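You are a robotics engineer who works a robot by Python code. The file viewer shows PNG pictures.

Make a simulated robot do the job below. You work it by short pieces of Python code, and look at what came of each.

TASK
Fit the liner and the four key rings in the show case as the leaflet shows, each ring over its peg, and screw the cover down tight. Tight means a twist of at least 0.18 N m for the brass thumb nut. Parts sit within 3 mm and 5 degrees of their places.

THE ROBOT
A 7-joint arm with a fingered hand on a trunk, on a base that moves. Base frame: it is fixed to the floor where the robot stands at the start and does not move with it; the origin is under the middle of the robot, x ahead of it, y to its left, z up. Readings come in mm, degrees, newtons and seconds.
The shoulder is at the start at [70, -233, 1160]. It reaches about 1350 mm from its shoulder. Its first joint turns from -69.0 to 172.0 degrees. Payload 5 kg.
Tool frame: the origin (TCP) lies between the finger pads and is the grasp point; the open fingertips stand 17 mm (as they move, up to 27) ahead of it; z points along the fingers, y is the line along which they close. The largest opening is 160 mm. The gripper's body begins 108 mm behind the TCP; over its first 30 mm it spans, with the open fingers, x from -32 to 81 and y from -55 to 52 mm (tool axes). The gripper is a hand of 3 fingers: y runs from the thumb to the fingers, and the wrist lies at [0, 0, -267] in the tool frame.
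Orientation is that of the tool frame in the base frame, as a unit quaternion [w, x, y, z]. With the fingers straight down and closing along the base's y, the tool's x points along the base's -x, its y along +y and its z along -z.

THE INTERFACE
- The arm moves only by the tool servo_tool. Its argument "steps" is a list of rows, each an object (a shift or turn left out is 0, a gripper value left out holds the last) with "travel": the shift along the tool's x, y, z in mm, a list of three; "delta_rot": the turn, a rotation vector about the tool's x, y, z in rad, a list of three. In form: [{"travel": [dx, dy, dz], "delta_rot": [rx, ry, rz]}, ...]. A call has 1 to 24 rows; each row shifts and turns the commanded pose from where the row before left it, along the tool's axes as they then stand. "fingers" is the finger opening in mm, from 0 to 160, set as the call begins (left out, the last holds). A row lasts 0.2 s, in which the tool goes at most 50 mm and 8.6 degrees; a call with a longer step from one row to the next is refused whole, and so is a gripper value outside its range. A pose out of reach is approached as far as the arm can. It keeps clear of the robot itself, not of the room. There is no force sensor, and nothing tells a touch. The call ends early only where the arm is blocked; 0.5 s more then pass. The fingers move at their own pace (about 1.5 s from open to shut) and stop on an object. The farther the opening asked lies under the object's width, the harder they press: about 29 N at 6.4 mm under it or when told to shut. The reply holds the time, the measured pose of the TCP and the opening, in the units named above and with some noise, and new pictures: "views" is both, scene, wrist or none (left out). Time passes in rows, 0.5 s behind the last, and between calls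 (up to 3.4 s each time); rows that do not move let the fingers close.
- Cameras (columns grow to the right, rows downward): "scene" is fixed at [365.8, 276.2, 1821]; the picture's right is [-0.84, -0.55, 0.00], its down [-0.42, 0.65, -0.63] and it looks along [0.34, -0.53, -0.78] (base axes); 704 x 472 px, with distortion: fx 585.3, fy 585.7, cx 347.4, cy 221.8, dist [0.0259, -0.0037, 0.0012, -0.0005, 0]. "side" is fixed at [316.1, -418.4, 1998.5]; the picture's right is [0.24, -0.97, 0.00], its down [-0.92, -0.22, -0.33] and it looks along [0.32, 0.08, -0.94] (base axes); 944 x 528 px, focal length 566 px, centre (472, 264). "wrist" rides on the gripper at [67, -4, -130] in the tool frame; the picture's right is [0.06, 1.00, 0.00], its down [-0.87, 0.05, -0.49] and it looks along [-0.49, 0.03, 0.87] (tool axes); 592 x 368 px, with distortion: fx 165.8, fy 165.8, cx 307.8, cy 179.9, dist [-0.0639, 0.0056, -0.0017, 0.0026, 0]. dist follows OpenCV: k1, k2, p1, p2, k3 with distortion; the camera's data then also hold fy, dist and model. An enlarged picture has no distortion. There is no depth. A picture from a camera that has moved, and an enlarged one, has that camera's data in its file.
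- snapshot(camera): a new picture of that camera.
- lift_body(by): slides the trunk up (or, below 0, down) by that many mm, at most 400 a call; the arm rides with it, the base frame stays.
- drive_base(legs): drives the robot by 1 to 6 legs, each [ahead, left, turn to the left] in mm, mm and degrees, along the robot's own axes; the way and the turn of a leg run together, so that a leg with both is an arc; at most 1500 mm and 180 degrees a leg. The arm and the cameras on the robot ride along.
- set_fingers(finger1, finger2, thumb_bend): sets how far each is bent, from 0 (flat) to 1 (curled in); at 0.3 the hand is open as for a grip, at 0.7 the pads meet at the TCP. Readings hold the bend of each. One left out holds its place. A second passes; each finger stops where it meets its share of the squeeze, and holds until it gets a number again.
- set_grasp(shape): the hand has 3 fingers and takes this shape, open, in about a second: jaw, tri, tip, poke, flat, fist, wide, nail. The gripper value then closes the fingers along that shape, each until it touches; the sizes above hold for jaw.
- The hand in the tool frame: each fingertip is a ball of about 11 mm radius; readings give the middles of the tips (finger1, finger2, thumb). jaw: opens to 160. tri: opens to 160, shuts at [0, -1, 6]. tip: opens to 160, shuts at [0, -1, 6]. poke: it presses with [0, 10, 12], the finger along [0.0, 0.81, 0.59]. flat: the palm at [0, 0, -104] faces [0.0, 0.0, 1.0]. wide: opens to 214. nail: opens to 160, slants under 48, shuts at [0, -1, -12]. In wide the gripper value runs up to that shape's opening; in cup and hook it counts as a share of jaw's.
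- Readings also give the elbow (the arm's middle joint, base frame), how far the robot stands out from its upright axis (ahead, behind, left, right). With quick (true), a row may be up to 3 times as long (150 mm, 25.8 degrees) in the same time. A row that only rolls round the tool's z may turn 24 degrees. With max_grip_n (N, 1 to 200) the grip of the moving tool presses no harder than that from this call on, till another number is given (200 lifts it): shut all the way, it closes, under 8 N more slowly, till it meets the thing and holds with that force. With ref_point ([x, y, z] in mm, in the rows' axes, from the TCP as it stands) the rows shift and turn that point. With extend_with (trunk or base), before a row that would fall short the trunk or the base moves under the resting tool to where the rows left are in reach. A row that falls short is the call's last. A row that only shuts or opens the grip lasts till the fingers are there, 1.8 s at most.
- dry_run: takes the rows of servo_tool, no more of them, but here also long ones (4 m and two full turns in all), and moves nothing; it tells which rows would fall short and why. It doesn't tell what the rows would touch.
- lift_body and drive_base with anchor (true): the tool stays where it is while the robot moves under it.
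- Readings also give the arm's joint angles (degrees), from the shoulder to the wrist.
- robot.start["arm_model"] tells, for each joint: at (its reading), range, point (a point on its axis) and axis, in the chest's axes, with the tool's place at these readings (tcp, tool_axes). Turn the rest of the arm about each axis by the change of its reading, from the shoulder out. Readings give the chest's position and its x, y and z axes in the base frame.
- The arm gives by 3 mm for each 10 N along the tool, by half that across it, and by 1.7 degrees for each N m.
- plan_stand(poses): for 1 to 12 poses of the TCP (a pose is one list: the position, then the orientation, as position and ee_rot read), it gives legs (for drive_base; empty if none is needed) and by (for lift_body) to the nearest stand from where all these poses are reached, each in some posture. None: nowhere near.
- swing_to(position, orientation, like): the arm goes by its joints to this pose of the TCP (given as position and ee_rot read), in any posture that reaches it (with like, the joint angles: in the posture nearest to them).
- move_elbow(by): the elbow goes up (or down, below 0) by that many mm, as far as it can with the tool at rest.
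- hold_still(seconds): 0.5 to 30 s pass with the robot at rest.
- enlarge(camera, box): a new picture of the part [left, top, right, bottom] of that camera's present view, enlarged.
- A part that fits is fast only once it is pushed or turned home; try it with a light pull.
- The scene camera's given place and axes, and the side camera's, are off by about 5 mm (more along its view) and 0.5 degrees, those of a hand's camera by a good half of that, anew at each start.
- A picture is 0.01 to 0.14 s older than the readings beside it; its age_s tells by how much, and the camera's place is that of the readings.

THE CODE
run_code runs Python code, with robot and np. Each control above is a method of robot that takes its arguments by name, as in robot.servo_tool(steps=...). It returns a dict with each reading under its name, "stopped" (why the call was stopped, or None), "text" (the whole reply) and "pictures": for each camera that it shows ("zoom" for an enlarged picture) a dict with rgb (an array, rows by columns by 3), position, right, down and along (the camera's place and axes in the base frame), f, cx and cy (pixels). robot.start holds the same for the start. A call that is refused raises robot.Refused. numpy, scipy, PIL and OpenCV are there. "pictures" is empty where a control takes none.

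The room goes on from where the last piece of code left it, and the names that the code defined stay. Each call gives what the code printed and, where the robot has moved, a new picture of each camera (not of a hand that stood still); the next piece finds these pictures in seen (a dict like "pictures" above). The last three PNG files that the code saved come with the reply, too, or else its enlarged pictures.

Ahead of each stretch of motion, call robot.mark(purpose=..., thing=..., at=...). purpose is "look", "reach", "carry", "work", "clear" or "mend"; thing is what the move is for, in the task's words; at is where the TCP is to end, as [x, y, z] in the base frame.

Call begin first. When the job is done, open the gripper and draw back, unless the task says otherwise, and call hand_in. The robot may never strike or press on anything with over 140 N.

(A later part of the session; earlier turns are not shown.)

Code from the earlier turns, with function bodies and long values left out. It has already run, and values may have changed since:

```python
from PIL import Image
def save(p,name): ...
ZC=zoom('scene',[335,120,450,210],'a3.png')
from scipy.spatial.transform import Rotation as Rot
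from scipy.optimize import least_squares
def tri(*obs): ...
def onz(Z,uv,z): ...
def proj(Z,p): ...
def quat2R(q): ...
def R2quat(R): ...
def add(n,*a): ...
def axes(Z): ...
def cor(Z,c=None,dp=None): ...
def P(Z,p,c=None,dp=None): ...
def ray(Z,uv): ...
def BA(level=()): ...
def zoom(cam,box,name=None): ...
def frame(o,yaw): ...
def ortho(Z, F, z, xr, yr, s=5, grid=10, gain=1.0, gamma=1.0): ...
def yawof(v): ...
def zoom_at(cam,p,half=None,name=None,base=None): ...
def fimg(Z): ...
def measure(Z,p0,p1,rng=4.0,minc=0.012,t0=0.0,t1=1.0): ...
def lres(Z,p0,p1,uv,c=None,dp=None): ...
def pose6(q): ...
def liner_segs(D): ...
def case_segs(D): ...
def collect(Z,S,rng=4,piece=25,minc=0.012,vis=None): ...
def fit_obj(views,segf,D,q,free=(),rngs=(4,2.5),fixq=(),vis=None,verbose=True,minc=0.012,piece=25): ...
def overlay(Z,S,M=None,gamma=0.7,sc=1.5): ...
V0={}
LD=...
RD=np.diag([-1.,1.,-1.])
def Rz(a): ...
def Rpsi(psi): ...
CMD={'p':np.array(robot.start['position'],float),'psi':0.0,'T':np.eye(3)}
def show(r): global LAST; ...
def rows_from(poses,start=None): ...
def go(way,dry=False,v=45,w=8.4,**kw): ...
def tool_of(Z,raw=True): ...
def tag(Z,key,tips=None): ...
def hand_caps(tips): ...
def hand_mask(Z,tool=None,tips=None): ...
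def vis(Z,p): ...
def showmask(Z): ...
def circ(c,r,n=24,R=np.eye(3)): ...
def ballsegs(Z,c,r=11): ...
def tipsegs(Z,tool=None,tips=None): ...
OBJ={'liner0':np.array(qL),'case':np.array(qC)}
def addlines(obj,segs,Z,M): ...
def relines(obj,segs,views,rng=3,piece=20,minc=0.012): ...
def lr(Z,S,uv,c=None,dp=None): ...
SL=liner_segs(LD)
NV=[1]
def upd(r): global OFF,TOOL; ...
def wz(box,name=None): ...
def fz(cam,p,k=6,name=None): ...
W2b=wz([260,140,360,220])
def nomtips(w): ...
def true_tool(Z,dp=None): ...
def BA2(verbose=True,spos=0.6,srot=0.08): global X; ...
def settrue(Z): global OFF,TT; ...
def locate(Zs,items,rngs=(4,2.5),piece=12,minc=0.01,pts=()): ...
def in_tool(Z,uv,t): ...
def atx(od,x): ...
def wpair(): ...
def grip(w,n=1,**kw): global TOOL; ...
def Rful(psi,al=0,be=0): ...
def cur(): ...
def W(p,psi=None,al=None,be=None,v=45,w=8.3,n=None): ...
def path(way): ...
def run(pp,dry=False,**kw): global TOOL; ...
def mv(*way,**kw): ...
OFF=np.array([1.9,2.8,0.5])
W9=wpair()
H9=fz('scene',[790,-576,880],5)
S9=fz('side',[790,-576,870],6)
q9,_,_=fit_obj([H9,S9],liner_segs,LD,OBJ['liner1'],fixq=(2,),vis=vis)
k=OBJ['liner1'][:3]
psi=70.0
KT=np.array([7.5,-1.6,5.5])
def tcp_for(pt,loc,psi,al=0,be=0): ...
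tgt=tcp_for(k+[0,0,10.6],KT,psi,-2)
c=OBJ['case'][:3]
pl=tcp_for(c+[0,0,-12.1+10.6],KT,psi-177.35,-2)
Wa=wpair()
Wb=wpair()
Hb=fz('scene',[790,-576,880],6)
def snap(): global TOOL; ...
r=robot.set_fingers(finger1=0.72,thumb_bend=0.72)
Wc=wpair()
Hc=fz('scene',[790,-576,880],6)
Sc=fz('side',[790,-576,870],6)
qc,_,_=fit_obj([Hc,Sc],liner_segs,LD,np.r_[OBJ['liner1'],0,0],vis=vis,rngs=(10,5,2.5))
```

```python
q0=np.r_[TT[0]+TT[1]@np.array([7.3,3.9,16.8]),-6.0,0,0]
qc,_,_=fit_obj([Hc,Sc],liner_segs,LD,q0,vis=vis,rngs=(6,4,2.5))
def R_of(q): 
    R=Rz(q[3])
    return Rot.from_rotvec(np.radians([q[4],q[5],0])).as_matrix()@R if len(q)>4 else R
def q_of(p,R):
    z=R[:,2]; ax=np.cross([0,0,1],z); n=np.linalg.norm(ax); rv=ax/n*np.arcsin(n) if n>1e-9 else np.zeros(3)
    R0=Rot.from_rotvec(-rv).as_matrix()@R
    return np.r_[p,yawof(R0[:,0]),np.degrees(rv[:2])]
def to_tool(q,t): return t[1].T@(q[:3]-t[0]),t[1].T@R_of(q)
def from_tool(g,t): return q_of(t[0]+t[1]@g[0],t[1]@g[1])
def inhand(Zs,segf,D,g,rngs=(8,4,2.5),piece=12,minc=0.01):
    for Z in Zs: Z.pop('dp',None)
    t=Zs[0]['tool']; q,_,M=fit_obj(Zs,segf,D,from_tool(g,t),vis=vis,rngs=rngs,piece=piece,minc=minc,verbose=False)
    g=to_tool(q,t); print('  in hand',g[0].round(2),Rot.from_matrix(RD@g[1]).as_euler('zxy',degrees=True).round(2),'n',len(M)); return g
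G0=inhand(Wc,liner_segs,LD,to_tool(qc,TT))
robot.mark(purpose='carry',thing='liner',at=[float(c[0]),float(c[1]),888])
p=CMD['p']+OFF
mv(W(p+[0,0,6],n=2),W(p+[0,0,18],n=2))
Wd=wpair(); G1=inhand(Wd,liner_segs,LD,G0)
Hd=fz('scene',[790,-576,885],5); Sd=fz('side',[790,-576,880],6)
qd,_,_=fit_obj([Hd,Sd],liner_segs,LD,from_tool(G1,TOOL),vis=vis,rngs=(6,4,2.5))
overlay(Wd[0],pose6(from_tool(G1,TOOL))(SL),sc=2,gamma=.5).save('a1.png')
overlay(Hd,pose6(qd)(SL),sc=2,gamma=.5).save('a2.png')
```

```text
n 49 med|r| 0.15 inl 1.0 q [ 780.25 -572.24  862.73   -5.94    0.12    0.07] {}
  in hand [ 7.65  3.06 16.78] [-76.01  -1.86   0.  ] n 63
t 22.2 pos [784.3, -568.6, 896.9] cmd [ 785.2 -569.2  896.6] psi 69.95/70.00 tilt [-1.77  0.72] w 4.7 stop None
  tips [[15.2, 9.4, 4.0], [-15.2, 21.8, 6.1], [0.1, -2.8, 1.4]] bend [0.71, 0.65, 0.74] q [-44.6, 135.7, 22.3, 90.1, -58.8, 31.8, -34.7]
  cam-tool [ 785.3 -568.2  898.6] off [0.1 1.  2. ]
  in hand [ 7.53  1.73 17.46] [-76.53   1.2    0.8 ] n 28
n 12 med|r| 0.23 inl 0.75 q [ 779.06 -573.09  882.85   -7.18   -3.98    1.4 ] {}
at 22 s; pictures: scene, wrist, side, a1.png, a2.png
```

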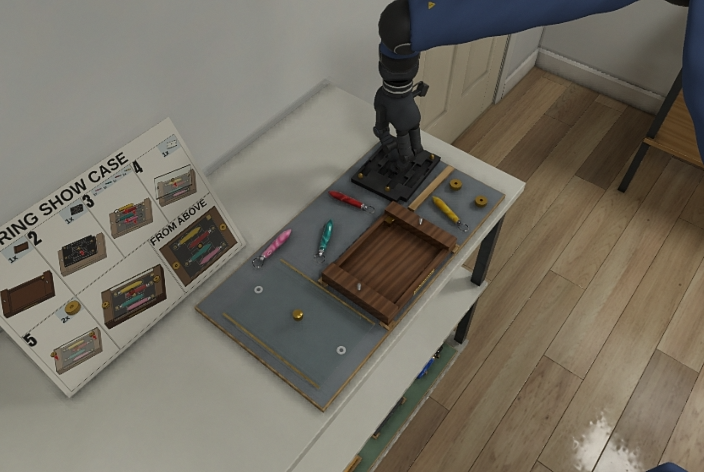

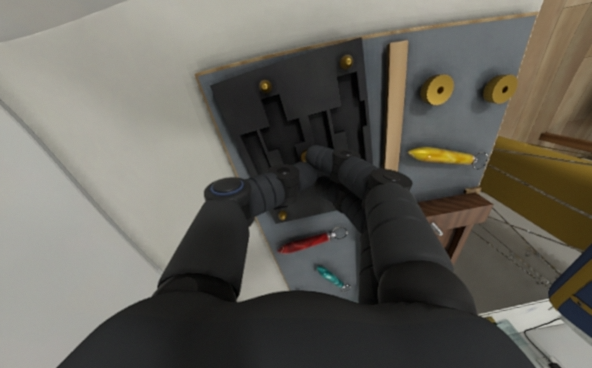

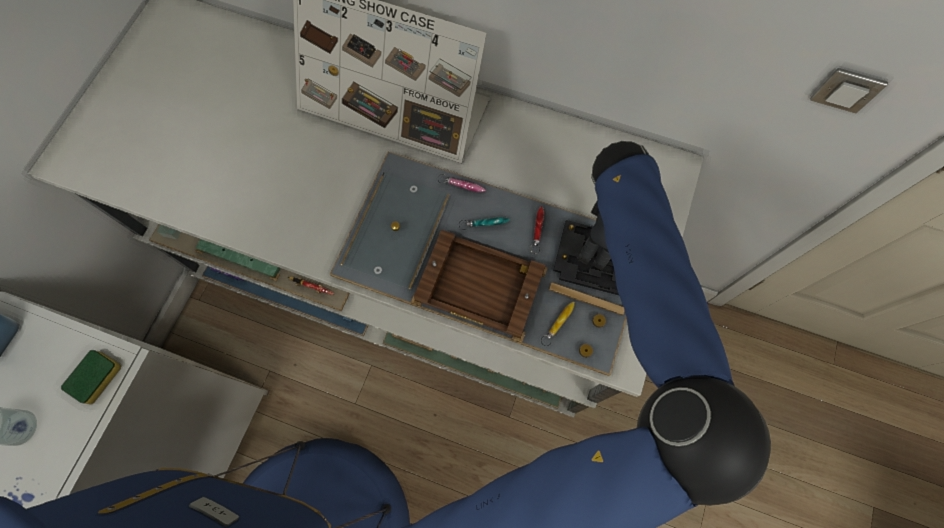

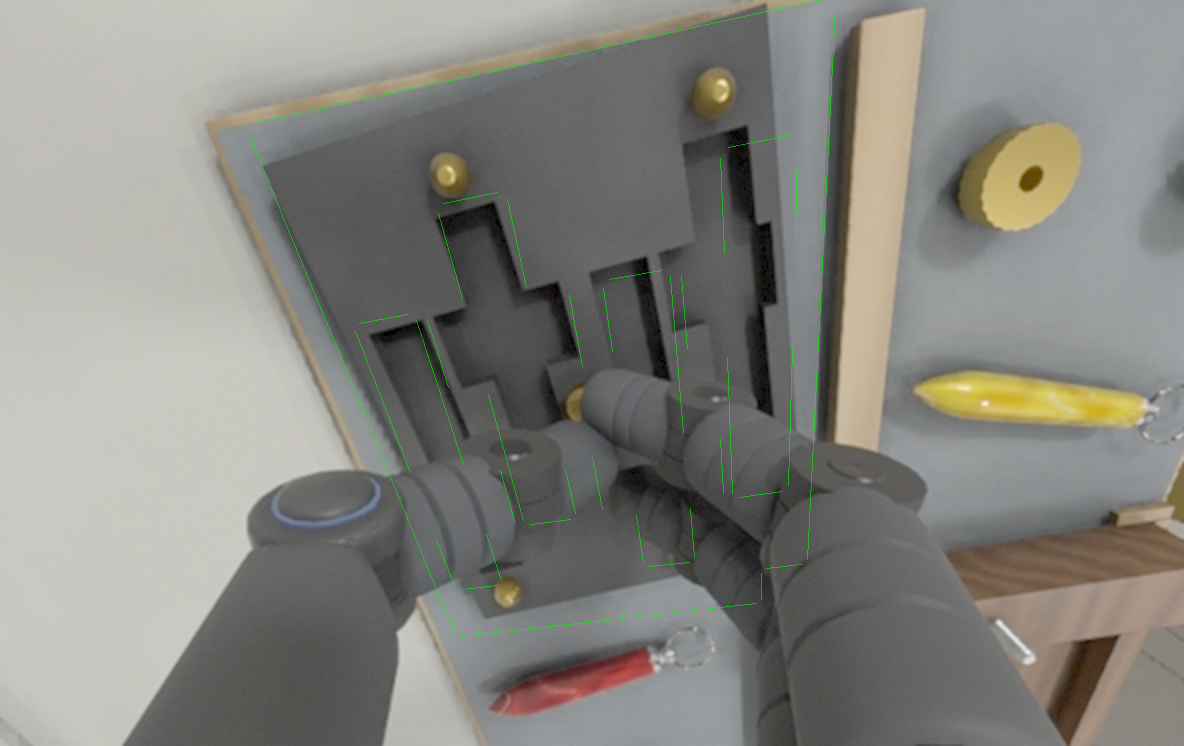

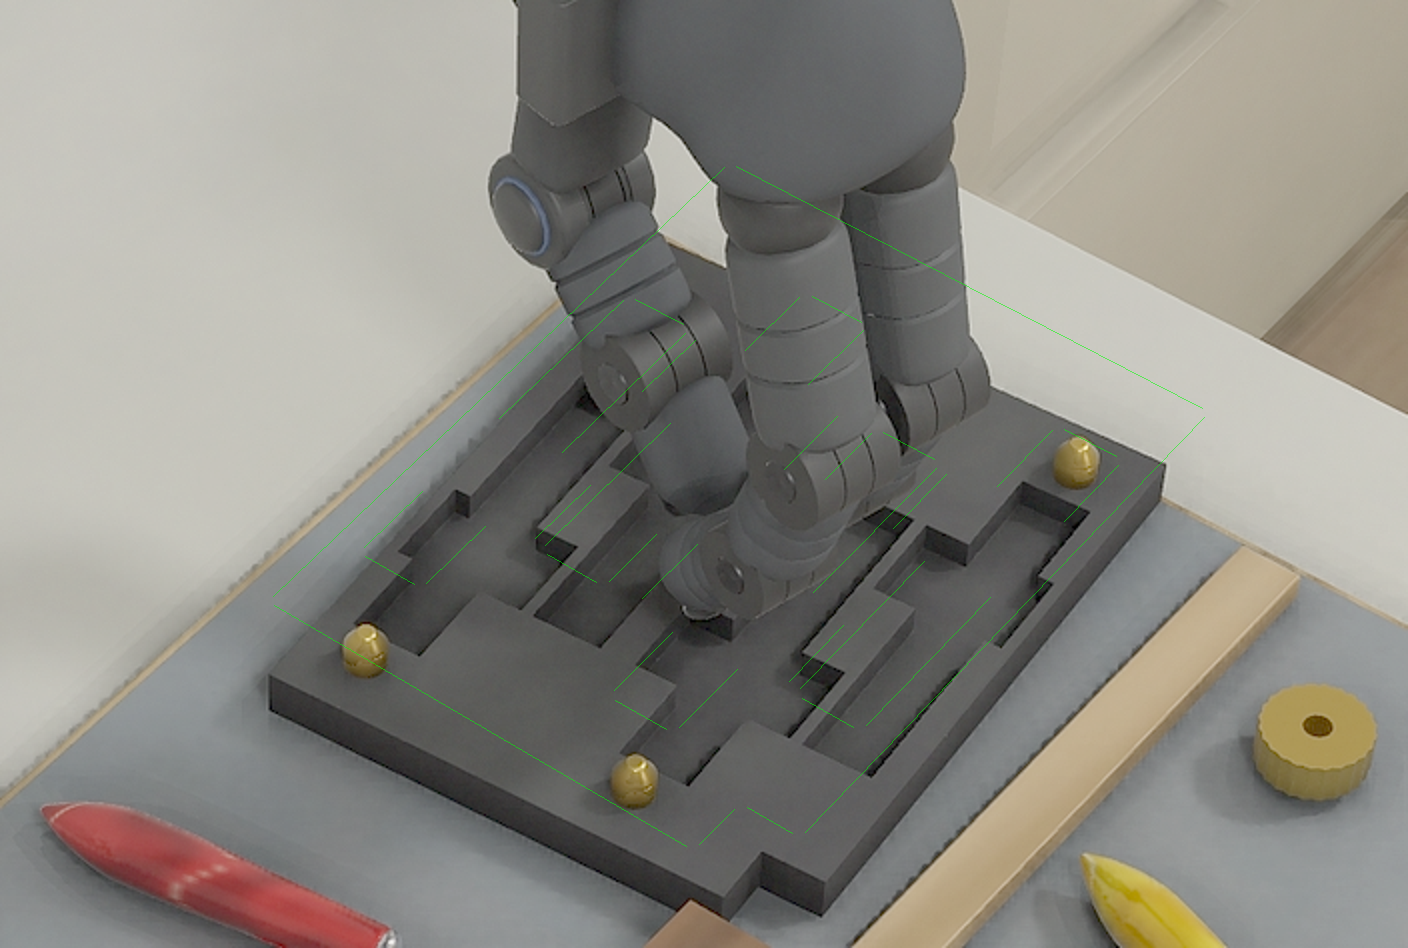

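```python
pts_l={'c1':[67.94,85.99,0],'c3':[-67.94,-85.99,0],'c4':[-67.94,69.55,0],'c5':[-51.72,85.99,0]}
obs={'c1':(269/2,678/2),'c3':(1165/2,464/2),'c4':(824/2,879/2),'c5':(723/2,895/2)}
s=least_squares(lambda x:np.concatenate([P(Hd,pose6([x[0],x[1],862.8,x[2]])(pts_l[n]))-obs[n] for n in obs]),[780,-572,0]);print(s.x,s.fun)
qd,_,_=fit_obj([Hd,Sd],liner_segs,LD,[s.x[0],s.x[1],862.8,s.x[2],0,0],vis=vis,rngs=(5,2.5))
OBJ['liner2']=qd[:4].copy(); locate(Wd,[(qd,SL)]); print(TT[1].T@(qd[:3]-TT[0]))
# heights: liner's underside and pocket floor, from the start pictures
q=OBJ['liner0']; F=pose6(q)
for nm,Z,p0,p1 in [('underside',V0['liner','scene'],[-30,85.99,0],[50,85.99,0]),('underside',V0['liner','scene'],[-67.94,-60,0],[-67.94,50,0]),('underside',V0['liner','side'],[-67.94,-60,0],[-67.94,50,0])]:
    for t in (12.,):
        m=measure(Z,F(np.array(p0)-[0,0,t]),F(np.array(p1)-[0,0,t]),4)
        print(nm,least_squares(lambda x:[lres(Z,F(np.array(p0)-[0,0,x[0]]),F(np.array(p1)-[0,0,x[0]]),m[0])],[12]).x)
for Z in(V0['liner','scene'],ZC):
    p0,p1=np.array([28.3,15,0]),np.array([28.3,33,0]); m=measure(Z,F(p0-[0,0,7]),F(p1-[0,0,7]),5,0.003)
    print('pocket',least_squares(lambda x:[lres(Z,F(p0-[0,0,x[0]]),F(p1-[0,0,x[0]]),m[0])],[7]).x)
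def crop(Z,p,hw,S=None,sc=8,gamma=.6):
    u,v=P(Z,p); I=overlay(Z,S if S is not None else [],gamma=gamma,sc=sc) ; return I.crop([int((u-hw)*sc),int((v-hw)*sc),int((u+hw)*sc),int((v+hw)*sc)])
def row(ims):
    I=Image.new('RGB',(sum(i.size[0] for i in ims),max(i.size[1] for i in ims)));x=0
    for i in ims: I.paste(i,(x,0));x+=i.size[0]
    return I
kk=q[:3]; S=np.concatenate([circ(kk+[0,0,h],6.75) for h in(0,6,12)])
row([crop(V0['liner','scene'],kk+[0,0,6],35,S),crop(V0['liner','scene'],kk+[0,0,6],35)]).save('a1.png')
row([crop(W2b,kk+[0,0,6],55,S,5),crop(W2b,kk+[0,0,6],55,None,5)]).save('a2.png')
overlay(Wd[1],tipsegs(Wd[1],TT),sc=2,gamma=.5).save('a3.png')
```

```text
[ 781.942 -572.047   -1.263] [-1.374 -1.483  0.164 -0.84   1.019  0.978  0.157  1.043]
n 64 med|r| 0.11 inl 0.95 q [ 781.55 -572.26  862.6    -1.46    0.04   -0.01] {}
  locate n 63 med 0.18 inl 0.98 dp [ 1.08  1.69 -0.99] [-0.04 -0.04  0.03]
  TRUE [ 786.49 -566.59  897.6 ] psi 69.97 tilt [-1.72  0.62] OFF [1.24 2.61 0.95]
[ 7.019  1.578 35.067]
underside [11.635]
underside [11.524]
underside [11.298]
pocket [7.243]
pocket [7.265]
at 22 s; pictures: a1.png, a2.png, a3.png
```

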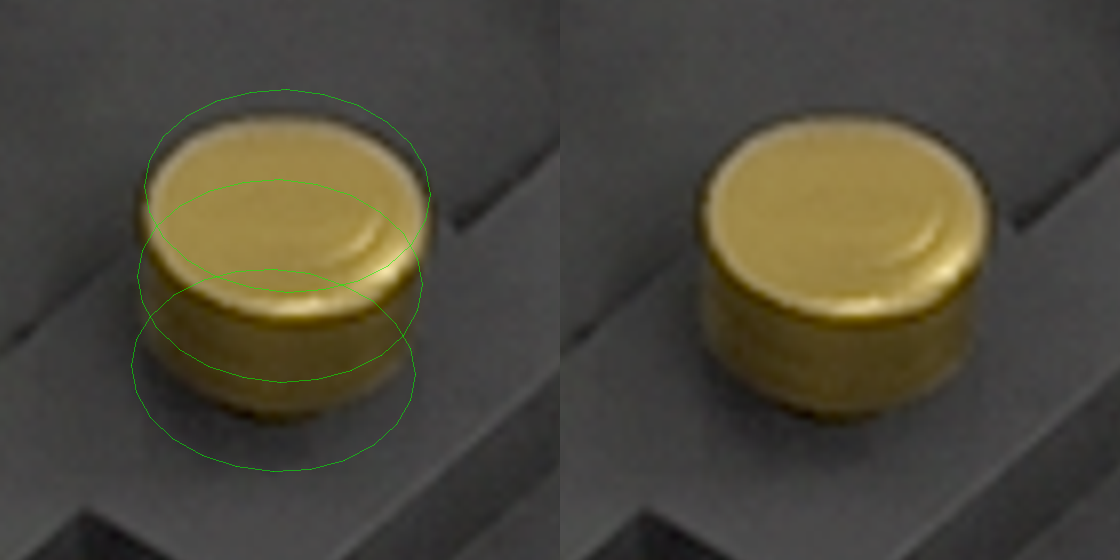

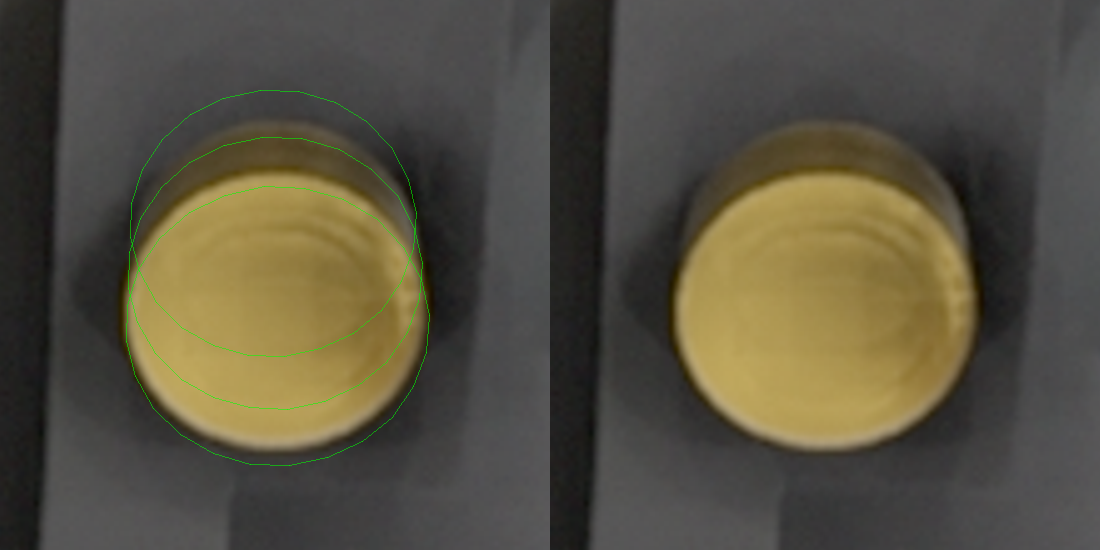

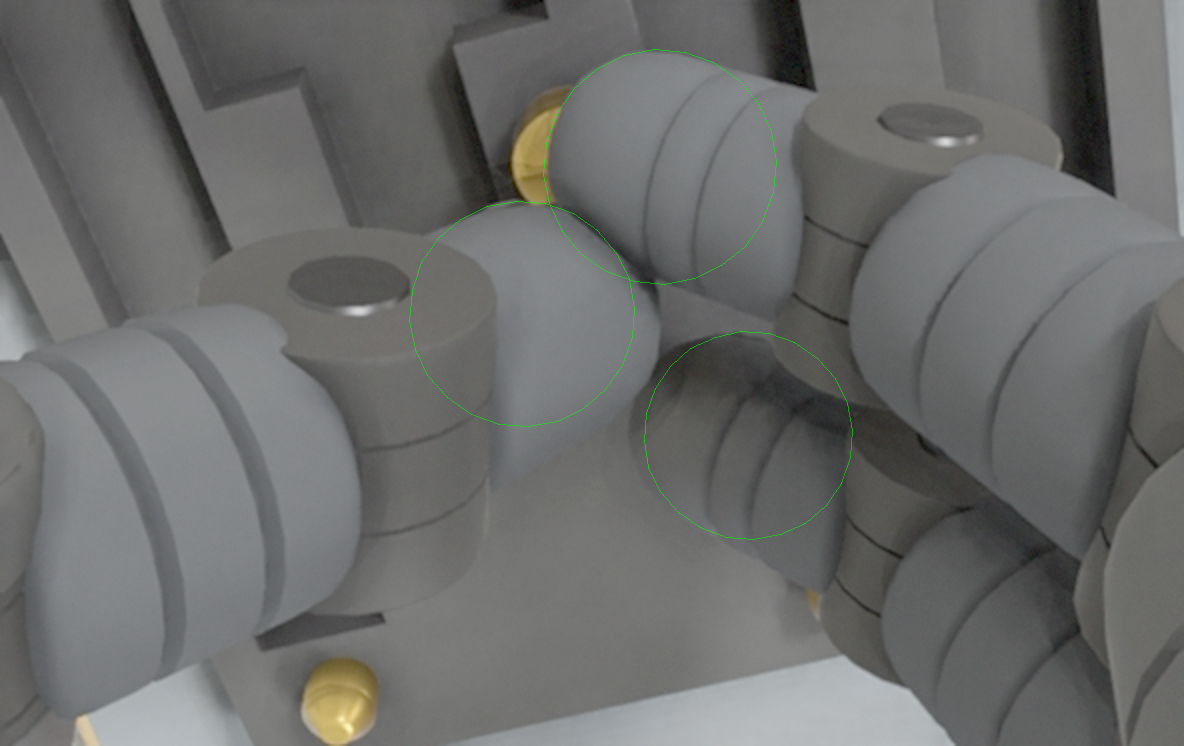

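```python
k=OBJ['liner2'][:3]
robot.mark(purpose='mend',thing='liner',at=[float(k[0]),float(k[1]),865])
r=robot.set_grasp(shape='nail'); show(r)
grip(24,max_grip_n=6)
We=wpair(); locate(We,[(OBJ['liner2'],SL)]); print(TT[1].T@(k-TT[0]))
He=fz('scene',[785,-570,900],6); Se=fz('side',[785,-570,900],6)
overlay(We[1],tipsegs(We[1],TT),sc=2,gamma=.5).save('a1.png');overlay(He,tipsegs(He,TT),sc=2,gamma=.5).save('a2.png')
```

```text
t 23.1 pos [782.5, -568.1, 897.3] cmd [ 785.2 -569.2  896.6] psi 70.05/70.00 tilt [-1.86  0.66] w 160.0 stop None
  tips [[15.2, 86.5, 8.0], [-15.3, 87.8, 8.4], [1.3, -86.4, 6.9]] bend [0.31, 0.31, 0.32] q [-44.6, 135.8, 22.3, 90.2, -58.8, 31.8, -34.7]
t 26.0 pos [782.5, -568.1, 897.3] cmd [ 785.2 -569.2  896.6] psi 70.05/70.00 tilt [-1.86  0.66] w 25.2 stop None
  tips [[14.2, 22.9, -12.1], [-15.0, 21.8, -12.1], [0.3, -25.4, -14.4]] bend [0.7, 0.7, 0.54] q [-44.6, 135.7, 22.3, 90.2, -58.8, 31.8, -34.7]
  locate n 80 med 0.18 inl 0.99 dp [-0.45  0.42 -0.16] [-0.06 -0.    0.05]
  TRUE [ 786.51 -566.23  897.21] psi 69.98 tilt [-1.81  0.63] OFF [1.27 2.97 0.57]
[ 7.347  1.438 34.685]
at 26 s; pictures: scene, wrist, side, a1.png, a2.png
```

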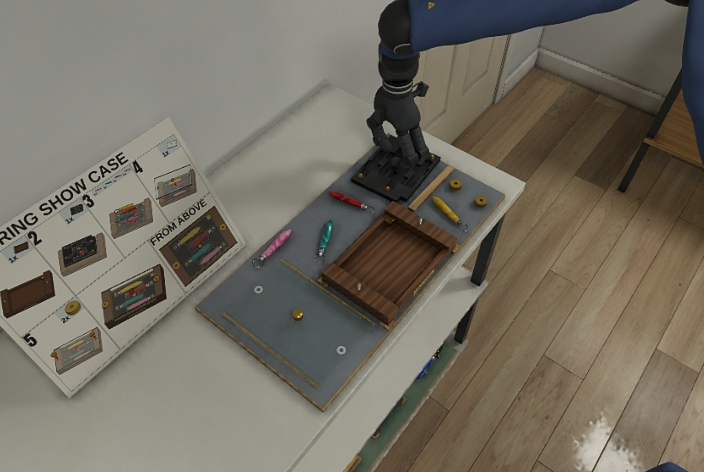

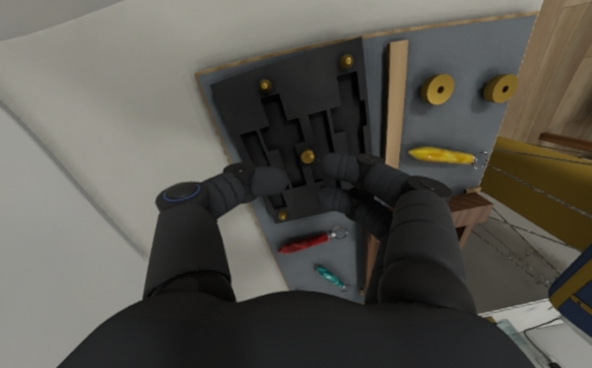

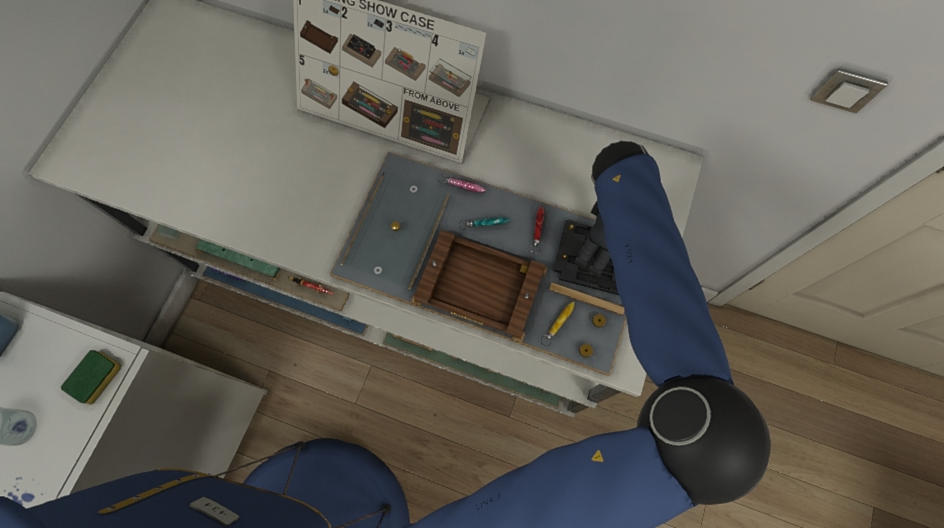

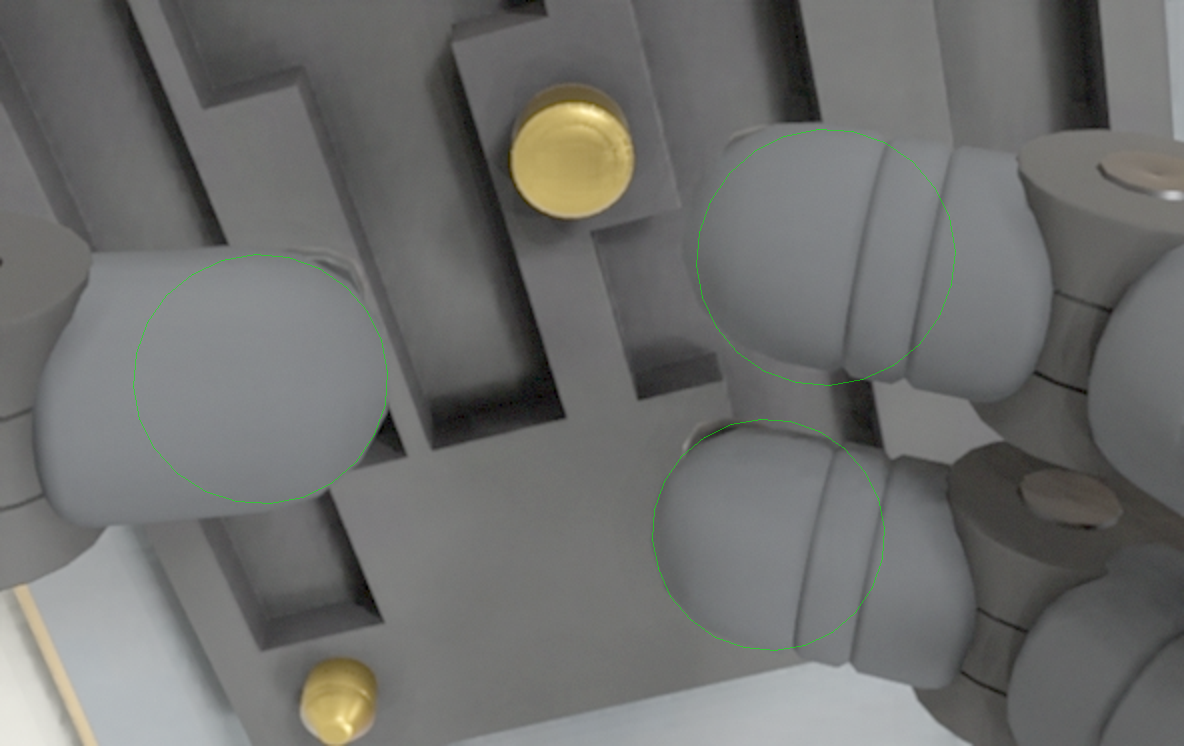

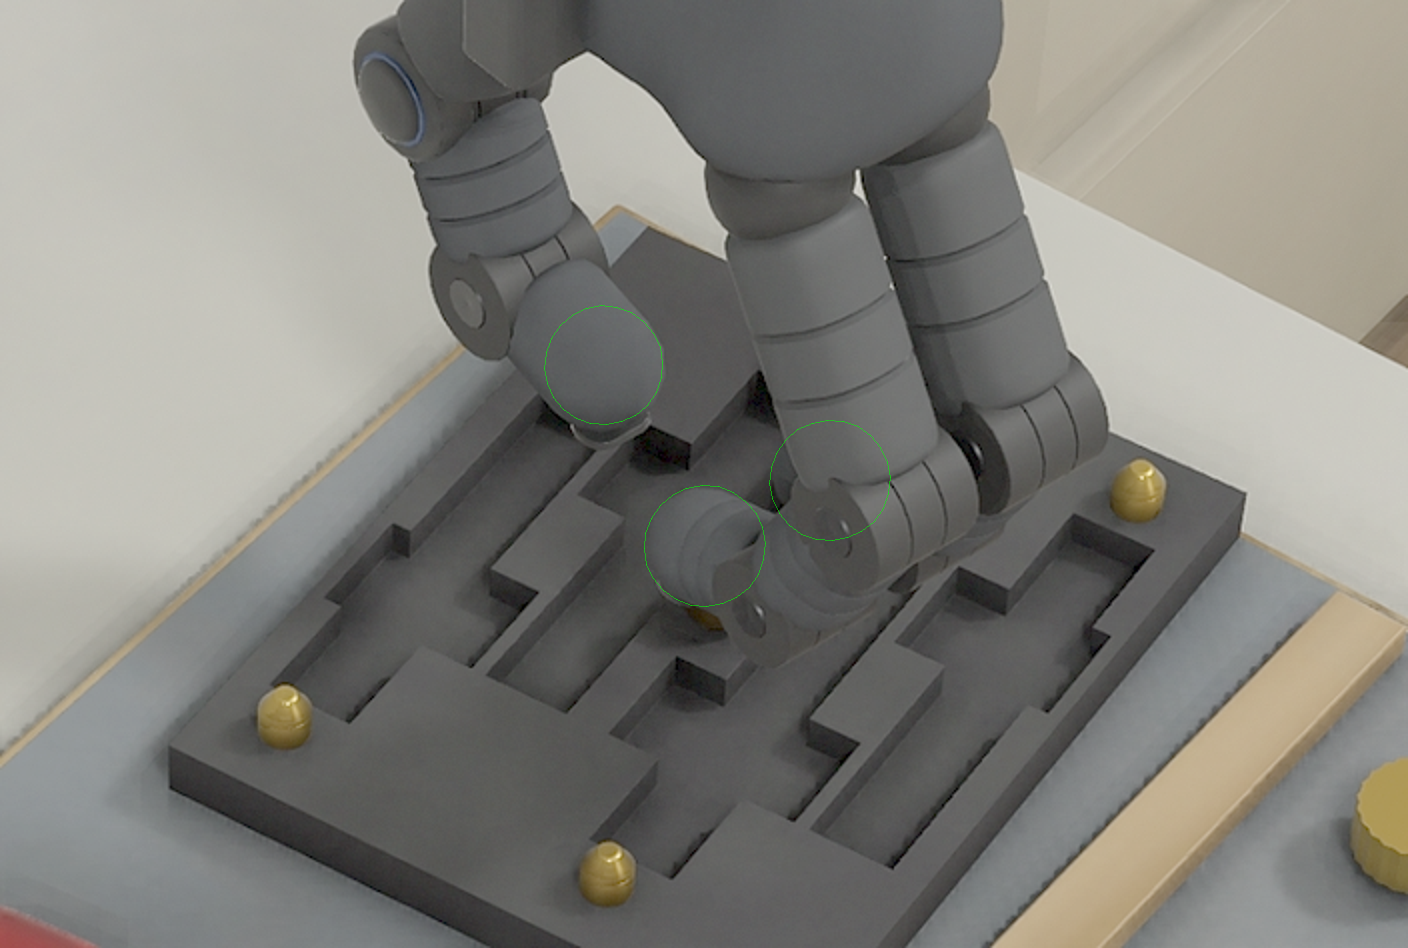

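```python
for nm,Z,uv,xs in [('f1 hub',We[1],(582,87.5),(26.5,)),('f2 hub',We[1],(536,248.5),(-3.5,)),('f2 hub -x',He,(376,306.5),(-26.5,)),('th hub -x',He,(233,151.5),(-13,)),
   ('th nail corner -x',He,(290,220),(-5,-6,-7,-8)),('th nail corner +x',He,(325,211),(5,6,7,8)),('th nail mid',He,(311,220.5),(0,)),('th nail +x wrist',We[1],(174,130),(5,6,7,8)),('th nail side wrist',We[1],(150,124.5),(6,7,8,9)),
   ('f1 nail +x wrist',We[1],(367,68),(20,21,22,23)),('f2 nail +x wrist',We[1],(346,217),(-10,-9,-8,-7)),('f2 nail -x',He,(331,296),(-20,-21,-22,-23))]:
    print(nm,[atx(in_tool(Z,uv,TT),x).round(1).tolist() for x in xs])
Wz=wz([272,158,332,198]); Wz['dp']=We[1]['dp']
row([crop(He,TT[0]+TT[1]@[0,-22,-8],55,None,6,.45),crop(He,TT[0]+TT[1]@[-15,22,-8],55,None,6,.45)]).save('a1.png')
row([crop(We[1],TT[0]+TT[1]@[4,-22,-8],65,None,5,.45),crop(We[1],TT[0]+TT[1]@[-11,19,-8],65,None,5,.45)]).save('a2.png')
overlay(Se,tipsegs(Se,TT),sc=1.5,gamma=.5).save('a3.png')
```

```text
f1 hub [[26.5, 47.0, -19.4]]
f2 hub [[-3.5, 46.3, -20.4]]
f2 hub -x [[-26.5, 47.8, -21.8]]
th hub -x [[-13.0, -49.8, -20.4]]
th nail corner -x [[-5.0, -25.4, 1.3], [-6.0, -24.2, -0.1], [-7.0, -23.1, -1.5], [-8.0, -21.9, -2.9]]
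th nail corner +x [[5.0, -17.1, -3.4], [6.0, -18.2, -2.0], [7.0, -19.3, -0.6], [8.0, -20.5, 0.7]]
th nail mid [[0.0, -19.1, -0.0]]
th nail +x wrist [[5.0, -19.8, 1.1], [6.0, -19.5, -1.0], [7.0, -19.3, -3.0], [8.0, -19.0, -5.1]]
th nail side wrist [[6.0, -24.3, 0.8], [7.0, -24.0, -1.3], [8.0, -23.6, -3.4], [9.0, -23.3, -5.5]]
f1 nail +x wrist [[20.0, 15.6, 0.9], [21.0, 15.3, -1.8], [22.0, 14.9, -4.5], [23.0, 14.5, -7.2]]
f2 nail +x wrist [[-10.0, 14.7, -2.7], [-9.0, 14.5, -4.4], [-8.0, 14.2, -6.0], [-7.0, 14.0, -7.7]]
f2 nail -x [[-20.0, 16.3, 0.5], [-21.0, 17.4, -0.9], [-22.0, 18.5, -2.3], [-23.0, 19.6, -3.8]]
at 26 s; pictures: a1.png, a2.png, a3.png
```

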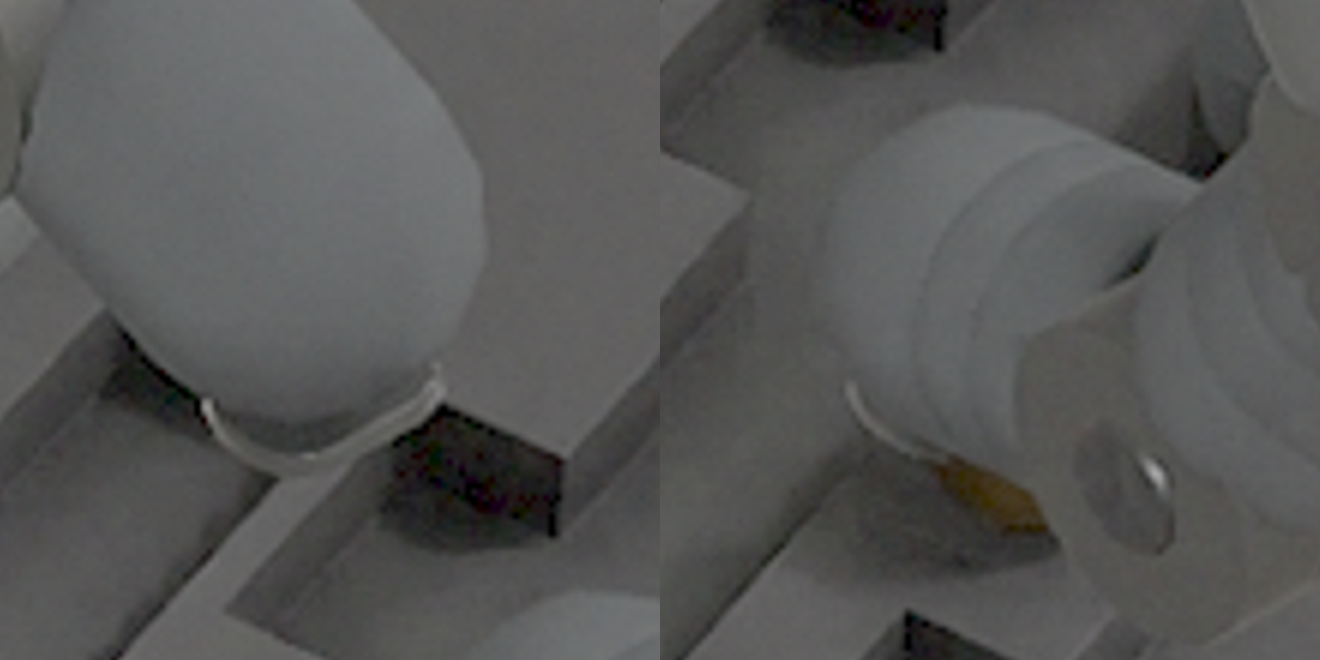

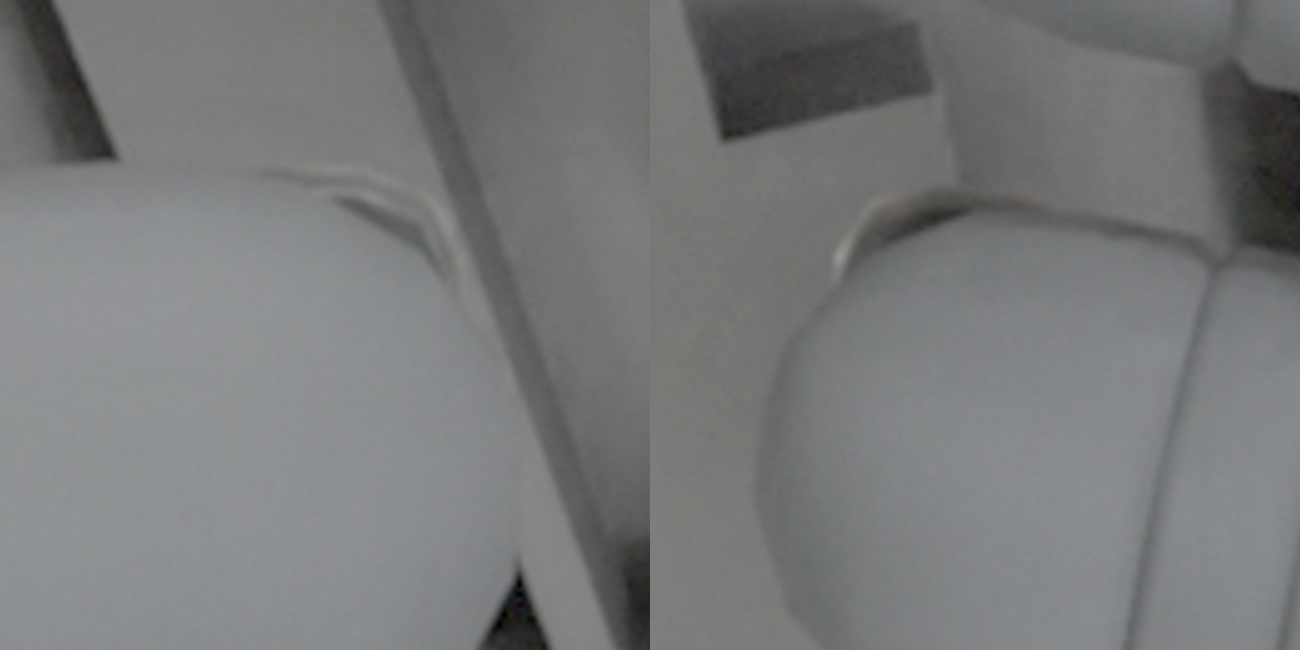

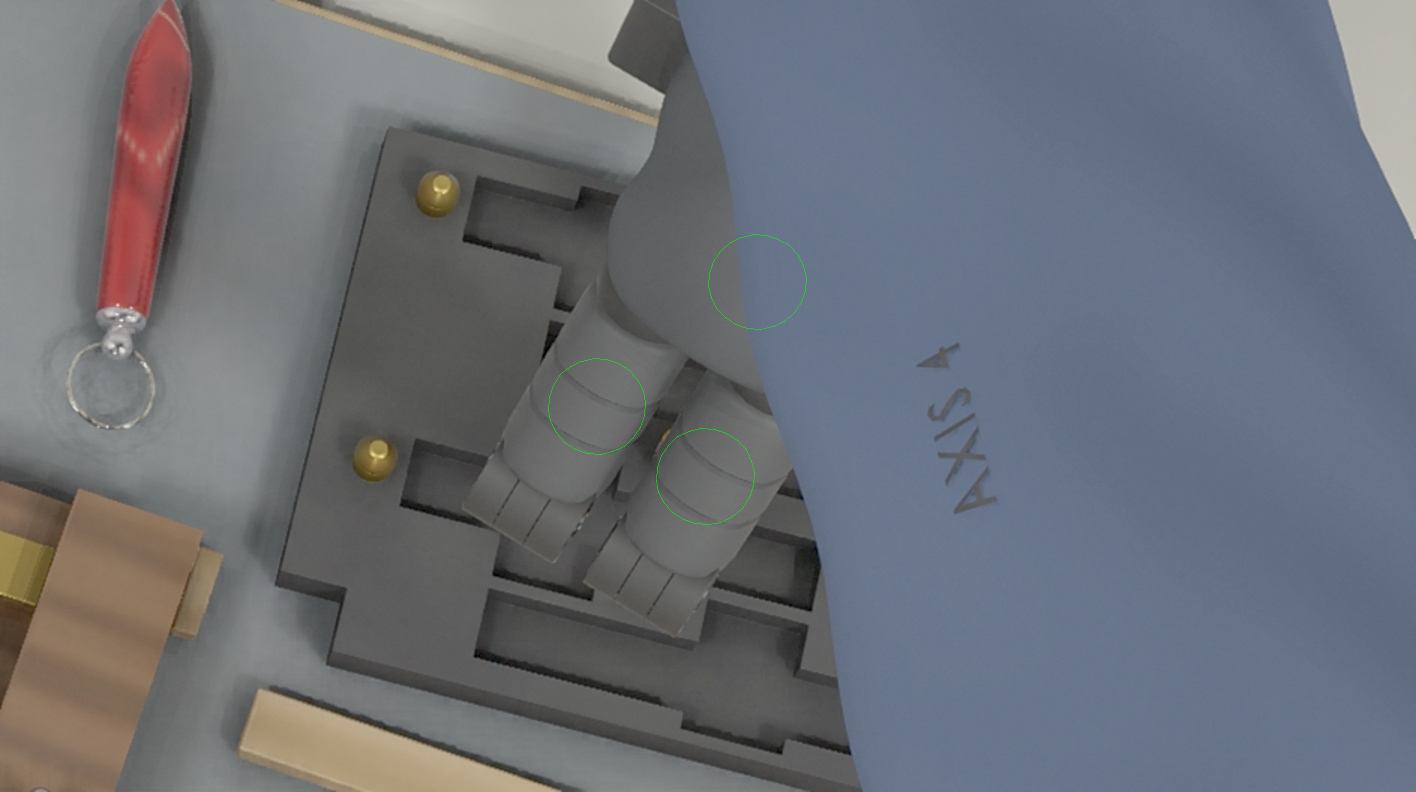

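```python
def hand_caps(tips):
    C=[]
    for c,s in zip(tips,(1,1,-1)):
        if c[2]<-4: j1=c+[0,s*25,-8]; j2=j1+[0,s*20,-36]
        else: j1=c+[0,s*18,-20]; j2=j1+[0,s*15,-40]
        j3=np.array([c[0],s*42,-115.])
        C+=[(c,j1,13,17),(j1,j2,17,19),(j2,j3,19,19)]
    C+=[(np.array([5,-30,-135.]),np.array([5,30,-135.]),34,34)]
    return C
q=OBJ['liner2']; k=np.r_[q[:2],862.75]; OBJ['liner2'][2]=862.7; psi=q[3]+90
RT=np.array([-5,-2,-3.0])   # liner's origin in the tool frame at the grip
tgt=tcp_for(k,RT,psi); print(tgt,psi)
robot.mark(purpose='reach',thing='liner',at=tgt.tolist())
mv(W(tgt+[0,0,9],psi,0,n=4),fingers=18)
Wf=wpair(); locate(Wf,[(OBJ['liner2'],SL)]); print(TT[1].T@(k-TT[0]))
overlay(Wf[1],tipsegs(Wf[1],TT),sc=2,gamma=.5).save('a1.png')
Hf=fz('scene',[785,-570,880],6);overlay(Hf,[],sc=2,gamma=.5).save('a2.png')
```

```text
[ 779.422 -577.207  859.75 ] 88.5385480268563
t 27.3 pos [775.6, -579.0, 869.2] cmd [ 778.2 -580.2  868.2] psi 88.38/88.54 tilt [0. 0.] w 17.9 stop None
  tips [[15.0, 20.0, -11.5], [-14.7, 20.3, -11.2], [0.3, -20.9, -14.4]] bend [0.71, 0.71, 0.56] q [-44.0, 135.2, 18.5, 92.7, -53.2, 28.8, -50.9]
  cam-tool [ 778.9 -579.3  869.4] off [0.7 0.8 1.2]
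  locate n 71 med 0.13 inl 0.99 dp [-0.04  1.09 -1.63] [ 0.01  0.03 -0.03]
  TRUE [ 778.81 -578.23  867.81] psi 88.45 tilt [0.1  0.04] OFF [ 0.66  1.94 -0.37]
[-6.039 -2.571  5.072]
at 27 s; pictures: scene, wrist, side, a1.png, a2.png
```

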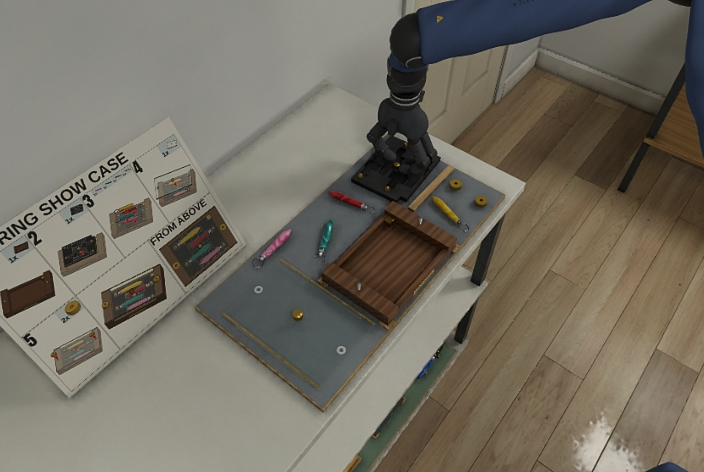

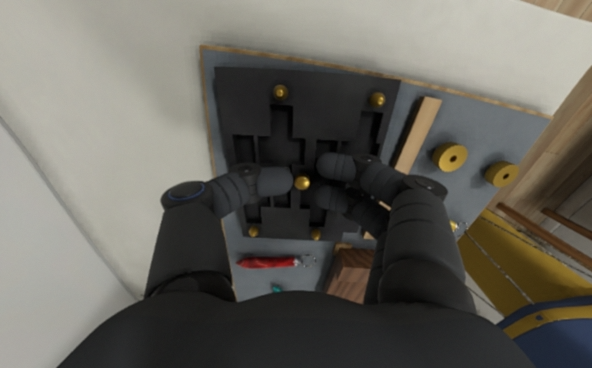

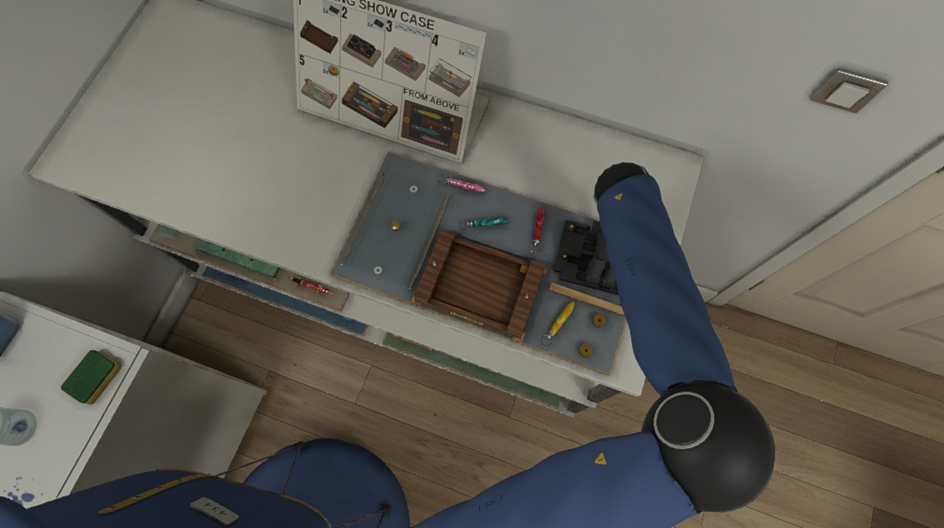

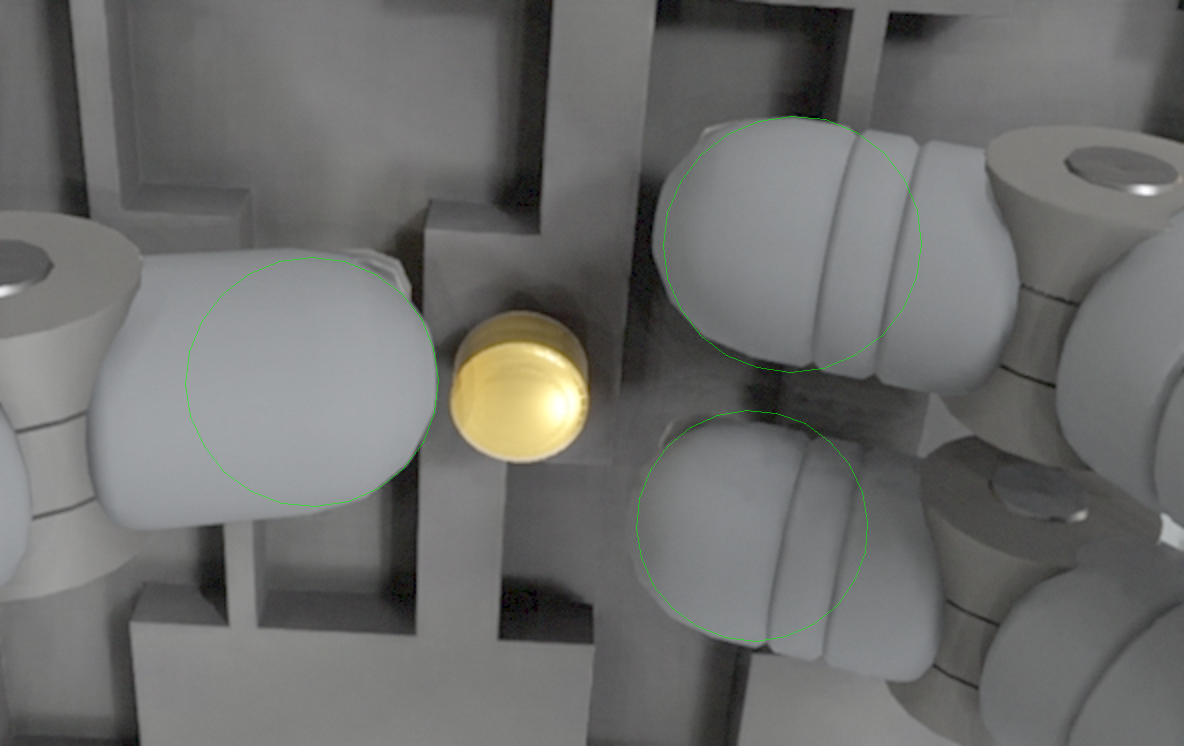

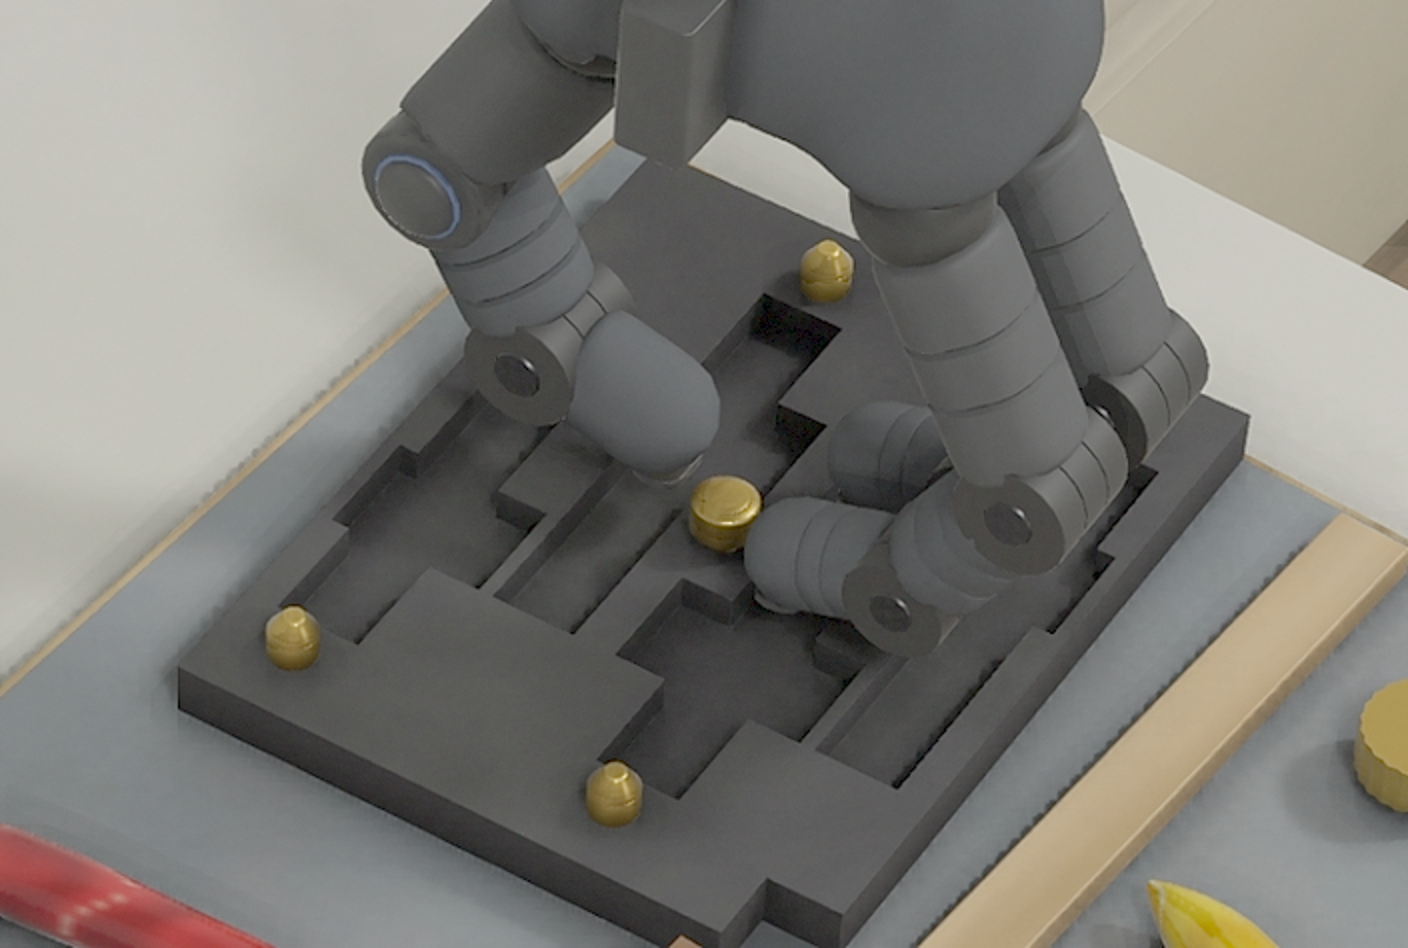

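```python
RT=np.array([-5.3,-1.0,-3.3]); tgt=tcp_for(k,RT,psi)
mv(W(tgt+[0,0,5]),W(tgt,n=2))
Wg=wpair(); locate(Wg,[(OBJ['liner2'],SL)]); print(TT[1].T@(k-TT[0]))
overlay(Wg[1],tipsegs(Wg[1],TT),sc=2,gamma=.5).save('a1.png')
Hg=fz('scene',[785,-570,880],6);overlay(Hg,[],sc=2,gamma=.5).save('a2.png')
```

```text
t 28.3 pos [777.0, -578.4, 862.1] cmd [ 779.8 -579.5  859.8] psi 88.38/88.54 tilt [-0.08  0.08] w 17.8 stop None
  tips [[15.0, 20.0, -11.5], [-14.7, 20.3, -11.2], [0.3, -20.9, -14.4]] bend [0.71, 0.71, 0.56] q [-44.8, 135.3, 18.6, 92.4, -52.8, 28.6, -50.7]
  cam-tool [ 779.3 -577.5  862. ] off [-0.5  2.   2.1]
  locate n 72 med 0.12 inl 0.97 dp [ 1.44  0.22 -1.31] [-0.04 -0.04  0.03]
  TRUE [ 780.8  -577.37  860.6 ] psi 88.43 tilt [0.01 0.1 ] OFF [1.05 2.11 0.78]
[-5.133 -0.604 -2.138]
at 28 s; pictures: scene, wrist, side, a1.png, a2.png
```

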